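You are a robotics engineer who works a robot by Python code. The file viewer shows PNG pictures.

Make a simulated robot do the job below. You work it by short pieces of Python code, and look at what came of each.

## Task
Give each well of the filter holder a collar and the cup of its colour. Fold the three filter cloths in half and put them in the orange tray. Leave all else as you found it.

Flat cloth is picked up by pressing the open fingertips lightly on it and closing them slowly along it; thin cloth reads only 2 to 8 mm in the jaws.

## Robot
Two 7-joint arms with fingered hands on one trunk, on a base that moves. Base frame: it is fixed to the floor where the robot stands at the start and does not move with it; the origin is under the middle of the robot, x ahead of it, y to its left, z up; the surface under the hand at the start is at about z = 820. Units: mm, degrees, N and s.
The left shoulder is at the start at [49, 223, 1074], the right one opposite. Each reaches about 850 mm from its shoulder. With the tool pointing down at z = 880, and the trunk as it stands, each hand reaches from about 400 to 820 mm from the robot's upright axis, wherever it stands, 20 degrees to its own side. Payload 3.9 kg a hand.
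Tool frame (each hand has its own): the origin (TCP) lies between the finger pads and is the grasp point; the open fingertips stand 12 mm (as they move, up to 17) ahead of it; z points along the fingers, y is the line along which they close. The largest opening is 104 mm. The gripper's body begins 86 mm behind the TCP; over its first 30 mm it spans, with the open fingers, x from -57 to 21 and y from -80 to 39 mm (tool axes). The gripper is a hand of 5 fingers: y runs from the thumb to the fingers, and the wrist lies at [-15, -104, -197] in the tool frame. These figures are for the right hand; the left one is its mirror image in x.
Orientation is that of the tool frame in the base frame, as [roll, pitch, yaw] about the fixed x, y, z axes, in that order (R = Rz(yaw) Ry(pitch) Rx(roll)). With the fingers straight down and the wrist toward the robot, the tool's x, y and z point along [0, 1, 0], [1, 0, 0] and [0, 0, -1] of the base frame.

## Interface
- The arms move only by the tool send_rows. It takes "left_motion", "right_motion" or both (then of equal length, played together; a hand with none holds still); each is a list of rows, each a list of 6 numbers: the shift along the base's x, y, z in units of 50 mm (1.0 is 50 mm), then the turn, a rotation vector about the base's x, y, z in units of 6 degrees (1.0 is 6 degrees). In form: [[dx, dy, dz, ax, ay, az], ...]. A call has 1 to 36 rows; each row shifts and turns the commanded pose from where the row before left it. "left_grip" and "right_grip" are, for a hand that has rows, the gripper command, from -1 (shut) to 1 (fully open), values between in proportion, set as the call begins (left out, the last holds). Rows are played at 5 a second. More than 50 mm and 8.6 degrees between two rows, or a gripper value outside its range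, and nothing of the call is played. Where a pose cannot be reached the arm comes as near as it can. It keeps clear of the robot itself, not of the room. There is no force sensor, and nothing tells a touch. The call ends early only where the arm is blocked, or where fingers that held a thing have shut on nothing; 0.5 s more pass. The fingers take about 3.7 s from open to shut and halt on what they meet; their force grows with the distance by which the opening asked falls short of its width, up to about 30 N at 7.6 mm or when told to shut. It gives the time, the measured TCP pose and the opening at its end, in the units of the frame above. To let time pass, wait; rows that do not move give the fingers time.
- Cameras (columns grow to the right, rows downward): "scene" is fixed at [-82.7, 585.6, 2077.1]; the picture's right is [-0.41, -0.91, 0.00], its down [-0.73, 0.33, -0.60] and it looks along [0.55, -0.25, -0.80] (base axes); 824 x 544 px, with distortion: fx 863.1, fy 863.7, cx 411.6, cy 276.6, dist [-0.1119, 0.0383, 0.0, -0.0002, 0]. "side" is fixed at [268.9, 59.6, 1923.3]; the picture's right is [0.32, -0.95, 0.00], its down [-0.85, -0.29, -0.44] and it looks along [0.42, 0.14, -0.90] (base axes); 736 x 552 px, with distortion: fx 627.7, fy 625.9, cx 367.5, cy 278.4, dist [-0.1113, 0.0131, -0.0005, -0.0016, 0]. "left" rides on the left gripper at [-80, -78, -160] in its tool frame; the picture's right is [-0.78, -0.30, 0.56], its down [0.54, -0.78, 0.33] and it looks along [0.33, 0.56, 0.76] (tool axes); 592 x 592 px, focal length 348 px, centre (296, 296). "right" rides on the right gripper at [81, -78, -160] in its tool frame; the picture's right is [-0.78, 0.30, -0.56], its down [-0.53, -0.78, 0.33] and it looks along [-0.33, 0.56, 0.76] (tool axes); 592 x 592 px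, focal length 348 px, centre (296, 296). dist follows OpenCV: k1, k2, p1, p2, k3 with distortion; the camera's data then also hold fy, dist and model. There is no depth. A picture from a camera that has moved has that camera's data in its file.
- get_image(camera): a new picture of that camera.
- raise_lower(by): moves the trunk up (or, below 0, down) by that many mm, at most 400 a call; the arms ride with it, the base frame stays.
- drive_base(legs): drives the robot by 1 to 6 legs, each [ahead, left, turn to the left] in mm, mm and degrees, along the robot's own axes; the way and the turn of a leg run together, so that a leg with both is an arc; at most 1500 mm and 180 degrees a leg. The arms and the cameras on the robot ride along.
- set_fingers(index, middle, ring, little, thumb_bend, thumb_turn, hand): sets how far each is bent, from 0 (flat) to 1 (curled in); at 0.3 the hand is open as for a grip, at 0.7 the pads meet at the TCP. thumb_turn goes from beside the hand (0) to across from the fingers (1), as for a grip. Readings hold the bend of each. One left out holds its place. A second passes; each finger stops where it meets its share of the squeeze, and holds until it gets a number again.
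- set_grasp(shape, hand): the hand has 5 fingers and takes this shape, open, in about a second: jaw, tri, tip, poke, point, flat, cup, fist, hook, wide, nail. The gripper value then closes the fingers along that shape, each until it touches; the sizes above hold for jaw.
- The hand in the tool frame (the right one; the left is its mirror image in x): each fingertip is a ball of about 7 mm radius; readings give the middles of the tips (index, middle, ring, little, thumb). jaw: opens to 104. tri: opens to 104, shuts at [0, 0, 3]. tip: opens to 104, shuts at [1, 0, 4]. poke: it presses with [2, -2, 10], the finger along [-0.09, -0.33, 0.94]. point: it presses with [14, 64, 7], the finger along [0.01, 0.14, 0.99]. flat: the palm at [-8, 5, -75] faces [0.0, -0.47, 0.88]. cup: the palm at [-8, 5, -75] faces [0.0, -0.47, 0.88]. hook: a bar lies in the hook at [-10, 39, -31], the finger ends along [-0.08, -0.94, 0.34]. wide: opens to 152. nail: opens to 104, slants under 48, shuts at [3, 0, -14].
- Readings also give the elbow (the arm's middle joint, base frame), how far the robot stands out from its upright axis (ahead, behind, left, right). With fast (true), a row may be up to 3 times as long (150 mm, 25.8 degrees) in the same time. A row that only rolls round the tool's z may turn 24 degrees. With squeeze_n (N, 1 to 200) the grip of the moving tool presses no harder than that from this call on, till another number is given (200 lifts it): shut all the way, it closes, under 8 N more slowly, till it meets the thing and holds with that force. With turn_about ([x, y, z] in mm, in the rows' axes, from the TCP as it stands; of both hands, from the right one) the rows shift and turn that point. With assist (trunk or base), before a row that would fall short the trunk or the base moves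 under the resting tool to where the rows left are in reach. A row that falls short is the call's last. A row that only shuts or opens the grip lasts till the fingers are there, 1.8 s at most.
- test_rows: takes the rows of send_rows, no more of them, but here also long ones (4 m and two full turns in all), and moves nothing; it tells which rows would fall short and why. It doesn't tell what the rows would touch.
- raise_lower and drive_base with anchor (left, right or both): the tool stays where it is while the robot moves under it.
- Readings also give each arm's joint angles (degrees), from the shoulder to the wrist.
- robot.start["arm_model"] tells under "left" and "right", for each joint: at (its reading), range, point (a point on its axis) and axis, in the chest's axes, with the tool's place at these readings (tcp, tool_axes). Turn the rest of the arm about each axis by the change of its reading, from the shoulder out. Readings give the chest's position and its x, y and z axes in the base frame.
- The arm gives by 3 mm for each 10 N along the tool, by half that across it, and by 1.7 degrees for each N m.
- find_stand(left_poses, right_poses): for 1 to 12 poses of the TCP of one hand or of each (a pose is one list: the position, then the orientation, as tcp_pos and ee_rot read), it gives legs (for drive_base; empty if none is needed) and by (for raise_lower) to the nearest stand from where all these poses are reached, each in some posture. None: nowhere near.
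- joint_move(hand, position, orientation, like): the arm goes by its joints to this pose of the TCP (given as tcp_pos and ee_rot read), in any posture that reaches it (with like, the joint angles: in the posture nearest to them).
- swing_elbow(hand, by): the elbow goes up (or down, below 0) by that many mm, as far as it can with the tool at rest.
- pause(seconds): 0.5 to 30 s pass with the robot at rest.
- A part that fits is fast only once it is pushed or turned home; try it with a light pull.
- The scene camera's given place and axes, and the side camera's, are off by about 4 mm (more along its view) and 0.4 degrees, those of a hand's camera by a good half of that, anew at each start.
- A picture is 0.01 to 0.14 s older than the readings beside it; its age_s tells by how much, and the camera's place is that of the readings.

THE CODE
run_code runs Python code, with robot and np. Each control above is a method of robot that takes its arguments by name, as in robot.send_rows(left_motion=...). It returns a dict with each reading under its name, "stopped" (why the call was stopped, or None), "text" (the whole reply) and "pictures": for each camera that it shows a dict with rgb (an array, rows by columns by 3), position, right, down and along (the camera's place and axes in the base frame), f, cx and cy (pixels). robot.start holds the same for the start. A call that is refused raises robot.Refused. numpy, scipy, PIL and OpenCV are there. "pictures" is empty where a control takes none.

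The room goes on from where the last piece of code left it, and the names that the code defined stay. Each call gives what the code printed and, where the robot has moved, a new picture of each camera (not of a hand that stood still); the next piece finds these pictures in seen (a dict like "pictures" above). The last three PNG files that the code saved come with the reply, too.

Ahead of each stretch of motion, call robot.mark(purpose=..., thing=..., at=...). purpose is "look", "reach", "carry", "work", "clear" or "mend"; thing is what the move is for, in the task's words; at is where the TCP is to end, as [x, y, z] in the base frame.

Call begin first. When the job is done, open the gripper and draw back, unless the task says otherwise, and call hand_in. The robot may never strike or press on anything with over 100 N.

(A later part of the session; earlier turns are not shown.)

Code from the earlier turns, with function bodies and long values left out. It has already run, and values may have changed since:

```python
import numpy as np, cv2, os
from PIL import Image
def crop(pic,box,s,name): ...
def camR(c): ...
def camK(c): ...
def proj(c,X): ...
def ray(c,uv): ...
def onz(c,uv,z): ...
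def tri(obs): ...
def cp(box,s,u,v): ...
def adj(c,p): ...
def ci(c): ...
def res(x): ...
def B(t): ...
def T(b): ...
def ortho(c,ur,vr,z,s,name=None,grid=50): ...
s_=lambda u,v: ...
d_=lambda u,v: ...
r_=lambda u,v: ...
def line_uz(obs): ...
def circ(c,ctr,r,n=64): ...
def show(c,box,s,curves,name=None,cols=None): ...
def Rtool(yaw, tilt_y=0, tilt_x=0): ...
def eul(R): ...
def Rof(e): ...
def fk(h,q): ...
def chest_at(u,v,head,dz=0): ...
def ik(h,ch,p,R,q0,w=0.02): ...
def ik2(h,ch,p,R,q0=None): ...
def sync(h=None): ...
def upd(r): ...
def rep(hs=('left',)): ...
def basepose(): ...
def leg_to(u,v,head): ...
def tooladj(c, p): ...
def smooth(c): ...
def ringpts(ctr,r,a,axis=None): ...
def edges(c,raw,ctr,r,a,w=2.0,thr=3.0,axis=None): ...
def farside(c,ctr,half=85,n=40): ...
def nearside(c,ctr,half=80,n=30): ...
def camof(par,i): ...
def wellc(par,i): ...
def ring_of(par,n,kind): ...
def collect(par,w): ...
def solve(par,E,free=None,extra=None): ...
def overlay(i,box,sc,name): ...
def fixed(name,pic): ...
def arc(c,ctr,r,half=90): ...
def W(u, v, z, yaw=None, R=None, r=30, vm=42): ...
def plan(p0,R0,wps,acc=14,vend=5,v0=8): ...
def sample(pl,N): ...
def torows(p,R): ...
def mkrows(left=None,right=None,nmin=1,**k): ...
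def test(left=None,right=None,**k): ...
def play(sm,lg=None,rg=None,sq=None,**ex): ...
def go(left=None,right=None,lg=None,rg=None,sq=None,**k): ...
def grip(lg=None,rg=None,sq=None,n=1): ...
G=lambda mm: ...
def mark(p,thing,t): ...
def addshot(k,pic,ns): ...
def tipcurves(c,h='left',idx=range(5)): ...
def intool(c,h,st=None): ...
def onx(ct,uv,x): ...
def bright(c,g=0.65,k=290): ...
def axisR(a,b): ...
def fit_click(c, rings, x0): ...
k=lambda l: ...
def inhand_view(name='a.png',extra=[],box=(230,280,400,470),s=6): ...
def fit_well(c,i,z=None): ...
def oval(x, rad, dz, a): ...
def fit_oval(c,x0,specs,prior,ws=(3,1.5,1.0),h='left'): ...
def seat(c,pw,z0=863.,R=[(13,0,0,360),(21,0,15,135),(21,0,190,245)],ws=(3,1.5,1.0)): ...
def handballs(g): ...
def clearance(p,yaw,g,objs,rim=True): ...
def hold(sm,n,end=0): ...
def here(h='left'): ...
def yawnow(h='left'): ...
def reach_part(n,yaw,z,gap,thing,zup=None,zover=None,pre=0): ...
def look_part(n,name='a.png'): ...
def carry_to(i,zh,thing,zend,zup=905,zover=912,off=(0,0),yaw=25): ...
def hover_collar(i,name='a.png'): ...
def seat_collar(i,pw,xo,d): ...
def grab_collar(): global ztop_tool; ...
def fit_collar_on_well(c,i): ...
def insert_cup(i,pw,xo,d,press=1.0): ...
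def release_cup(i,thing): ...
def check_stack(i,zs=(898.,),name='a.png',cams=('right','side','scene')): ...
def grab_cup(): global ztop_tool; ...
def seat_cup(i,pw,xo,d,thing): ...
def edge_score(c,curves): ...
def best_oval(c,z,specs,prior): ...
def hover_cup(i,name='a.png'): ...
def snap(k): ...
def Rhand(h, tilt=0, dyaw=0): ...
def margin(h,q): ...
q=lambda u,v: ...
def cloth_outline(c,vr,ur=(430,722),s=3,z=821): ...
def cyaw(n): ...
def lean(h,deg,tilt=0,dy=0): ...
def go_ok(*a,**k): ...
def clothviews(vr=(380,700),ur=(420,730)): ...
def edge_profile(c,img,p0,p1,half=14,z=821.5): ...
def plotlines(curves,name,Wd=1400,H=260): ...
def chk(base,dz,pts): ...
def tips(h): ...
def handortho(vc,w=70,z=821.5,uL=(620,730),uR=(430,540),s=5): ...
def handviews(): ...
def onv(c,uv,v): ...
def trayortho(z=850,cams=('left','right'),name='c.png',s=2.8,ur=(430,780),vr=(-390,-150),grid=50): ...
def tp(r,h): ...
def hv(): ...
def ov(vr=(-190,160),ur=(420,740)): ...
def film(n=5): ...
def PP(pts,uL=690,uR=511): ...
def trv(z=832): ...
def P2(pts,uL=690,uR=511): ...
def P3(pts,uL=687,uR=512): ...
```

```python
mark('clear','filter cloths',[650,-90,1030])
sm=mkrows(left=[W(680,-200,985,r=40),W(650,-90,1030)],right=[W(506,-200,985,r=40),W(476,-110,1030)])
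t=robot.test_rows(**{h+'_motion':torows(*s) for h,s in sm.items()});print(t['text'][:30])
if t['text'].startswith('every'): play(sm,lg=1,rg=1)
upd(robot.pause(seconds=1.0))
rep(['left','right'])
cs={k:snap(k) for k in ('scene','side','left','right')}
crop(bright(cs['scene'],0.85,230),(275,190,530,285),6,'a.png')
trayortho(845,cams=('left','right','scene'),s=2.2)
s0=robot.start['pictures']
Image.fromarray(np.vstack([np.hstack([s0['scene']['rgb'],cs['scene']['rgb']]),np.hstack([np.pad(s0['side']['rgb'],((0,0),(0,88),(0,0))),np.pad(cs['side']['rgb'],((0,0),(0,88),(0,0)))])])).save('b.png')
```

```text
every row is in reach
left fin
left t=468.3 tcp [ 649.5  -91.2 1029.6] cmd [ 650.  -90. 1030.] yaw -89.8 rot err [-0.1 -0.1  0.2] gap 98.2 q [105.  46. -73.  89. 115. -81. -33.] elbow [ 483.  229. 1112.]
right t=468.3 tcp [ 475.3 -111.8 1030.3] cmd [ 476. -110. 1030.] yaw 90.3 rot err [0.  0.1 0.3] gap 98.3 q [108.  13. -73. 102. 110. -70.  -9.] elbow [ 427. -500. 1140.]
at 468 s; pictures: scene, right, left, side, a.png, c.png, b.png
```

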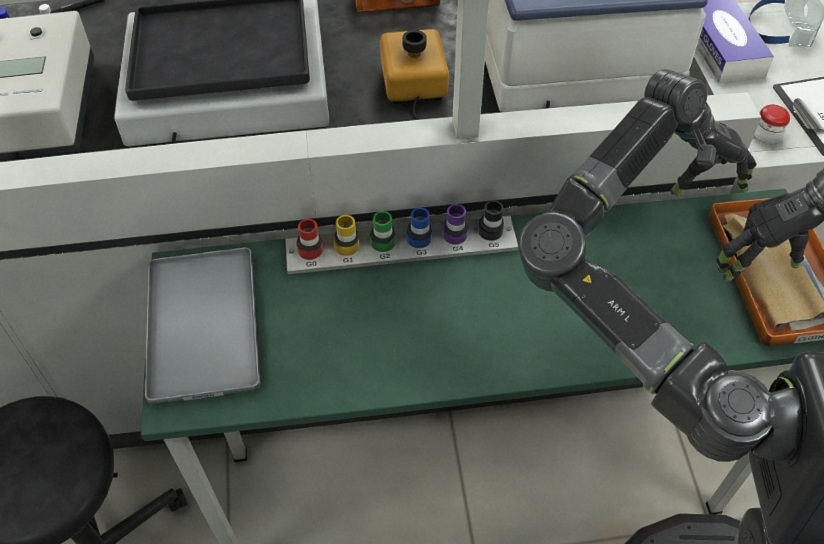

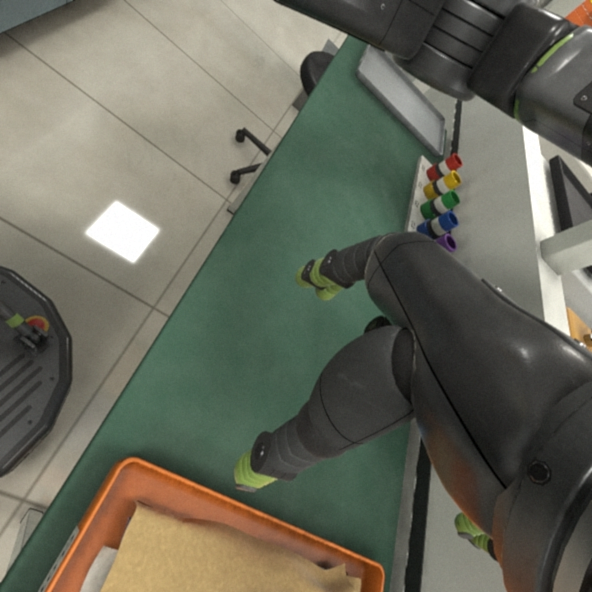

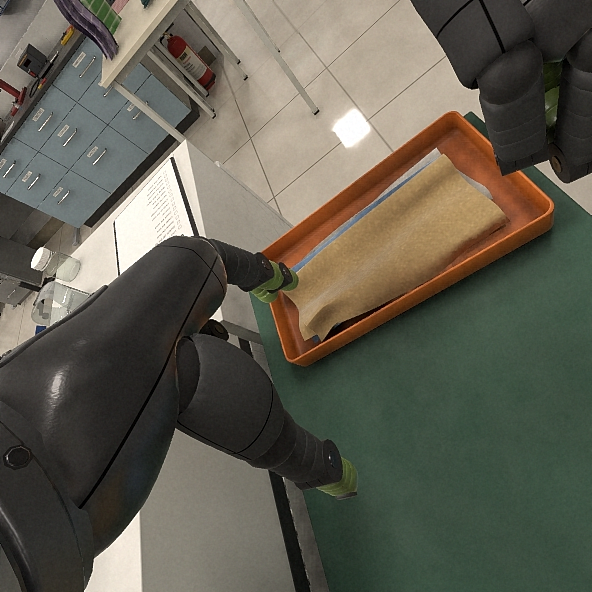

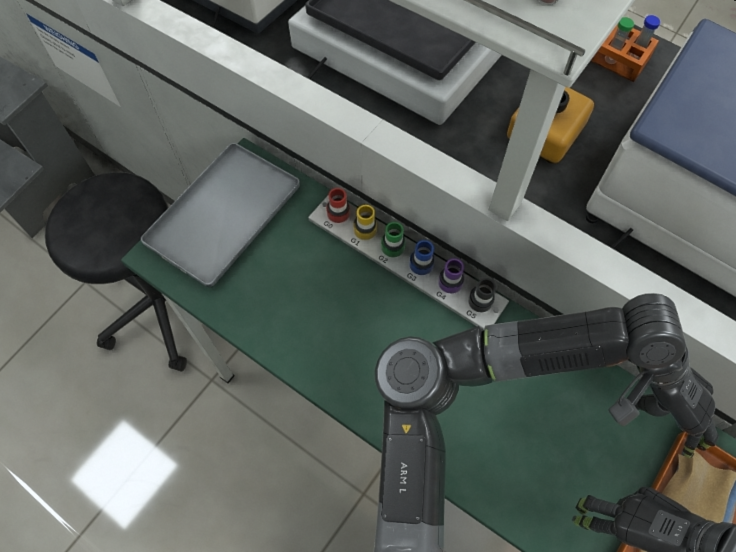

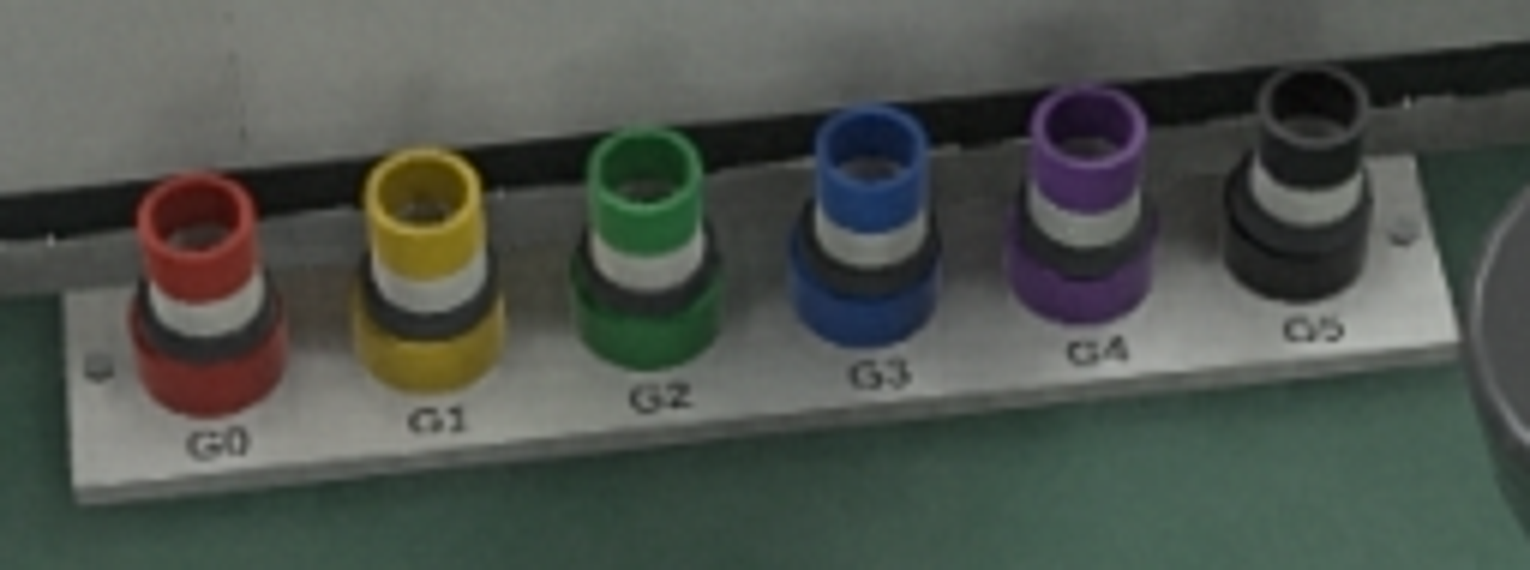

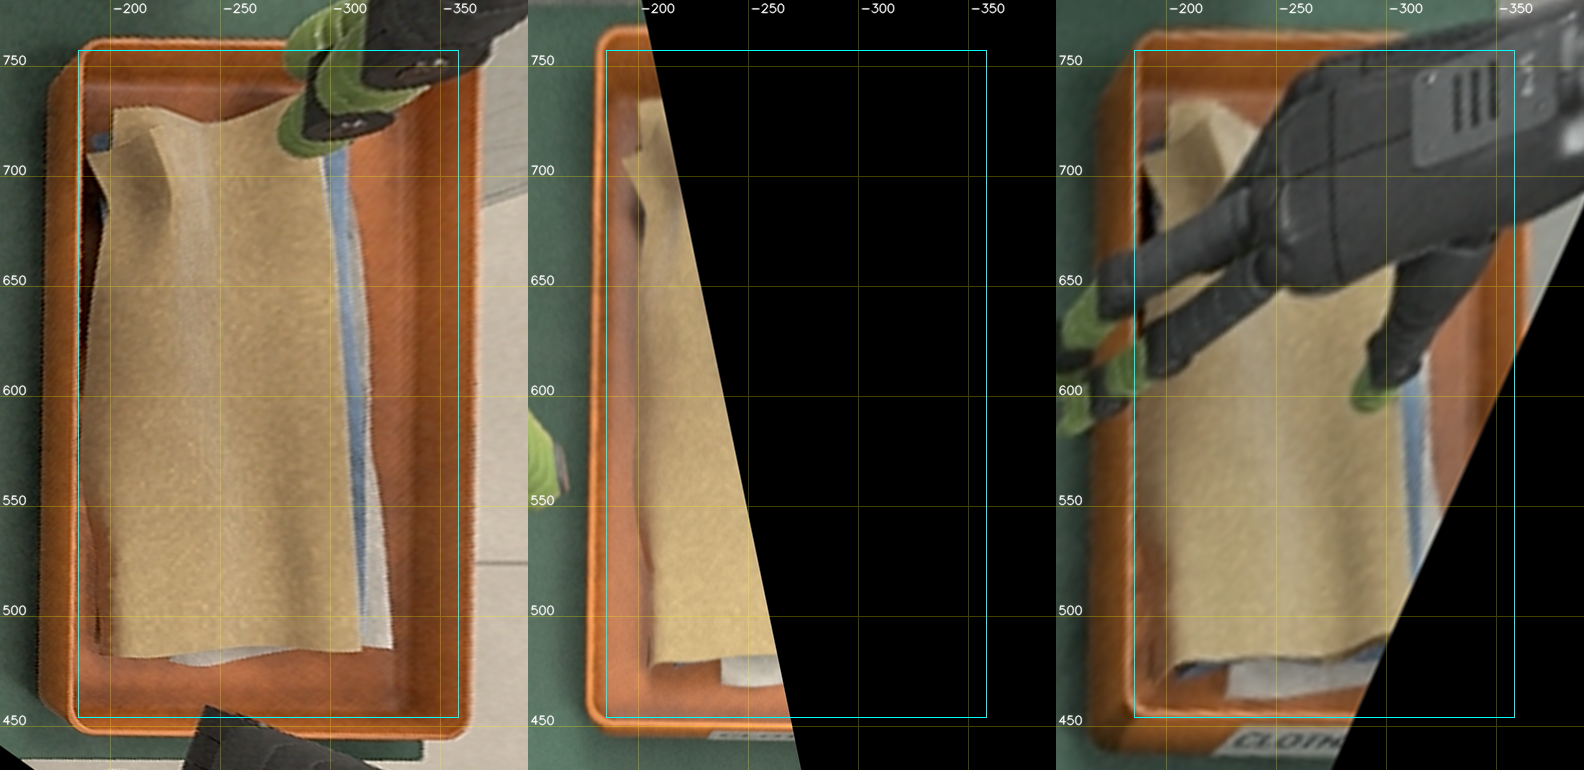

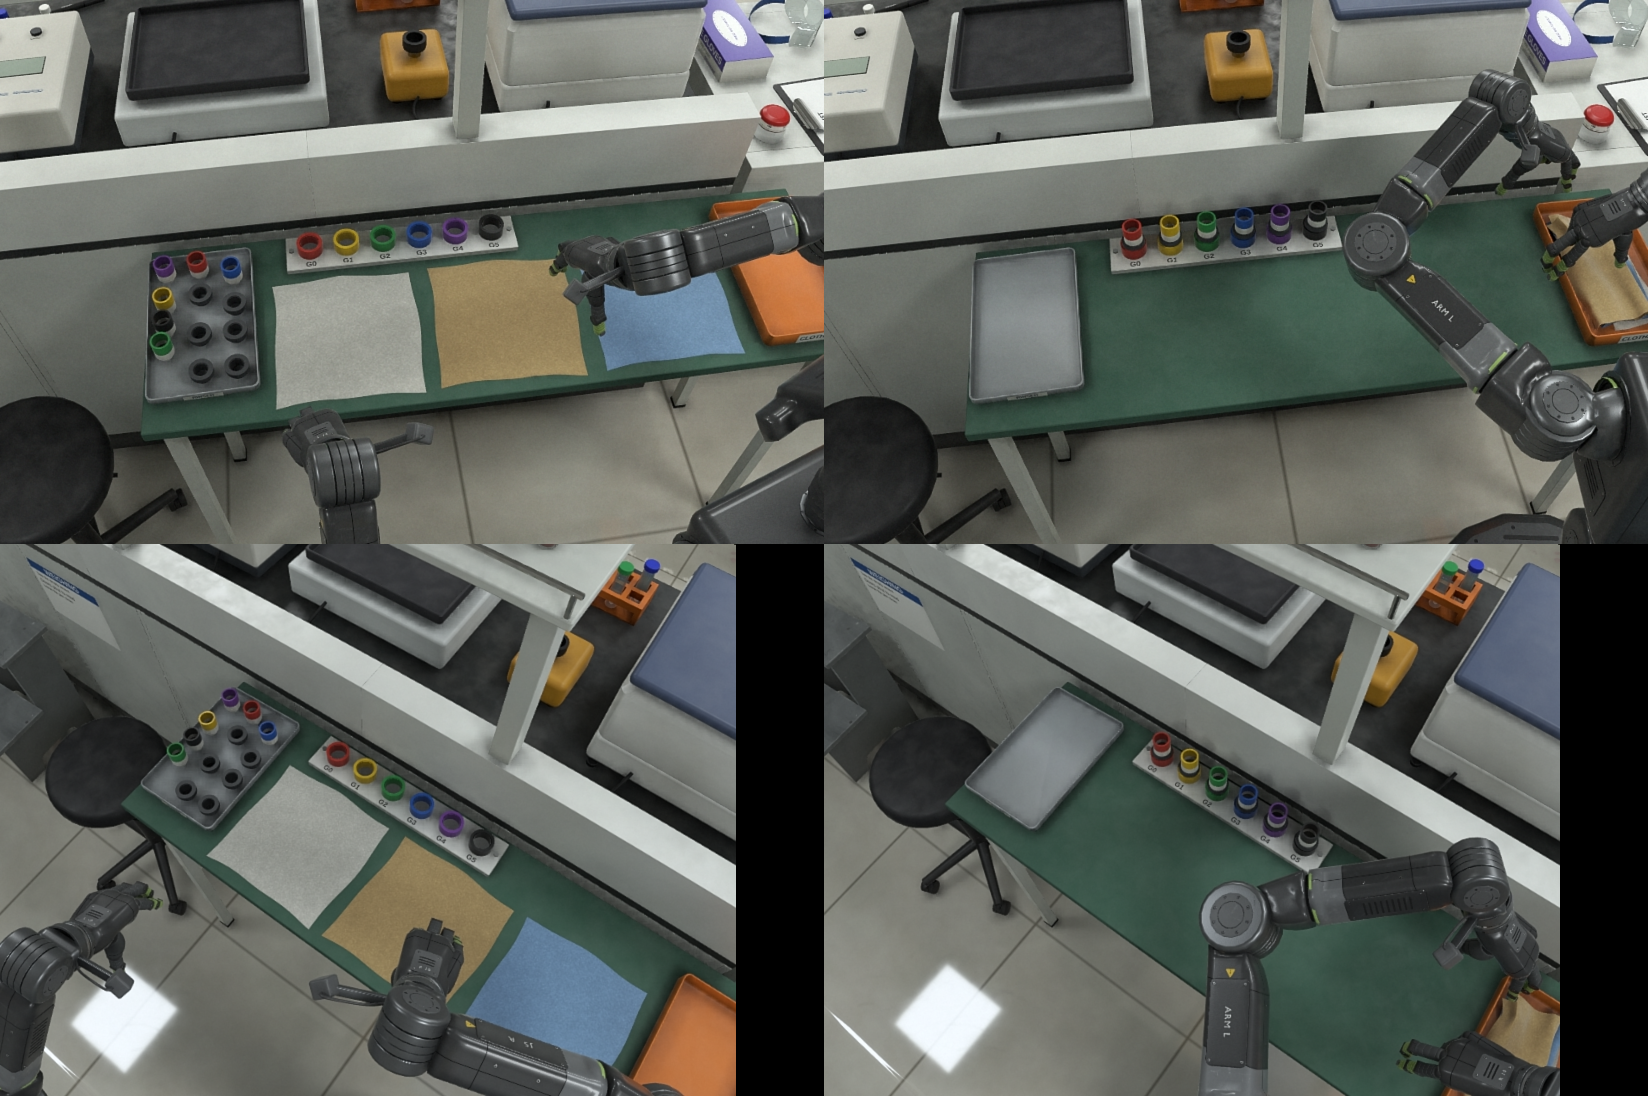

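Request:
hand_in()

```text
Handed in.
```

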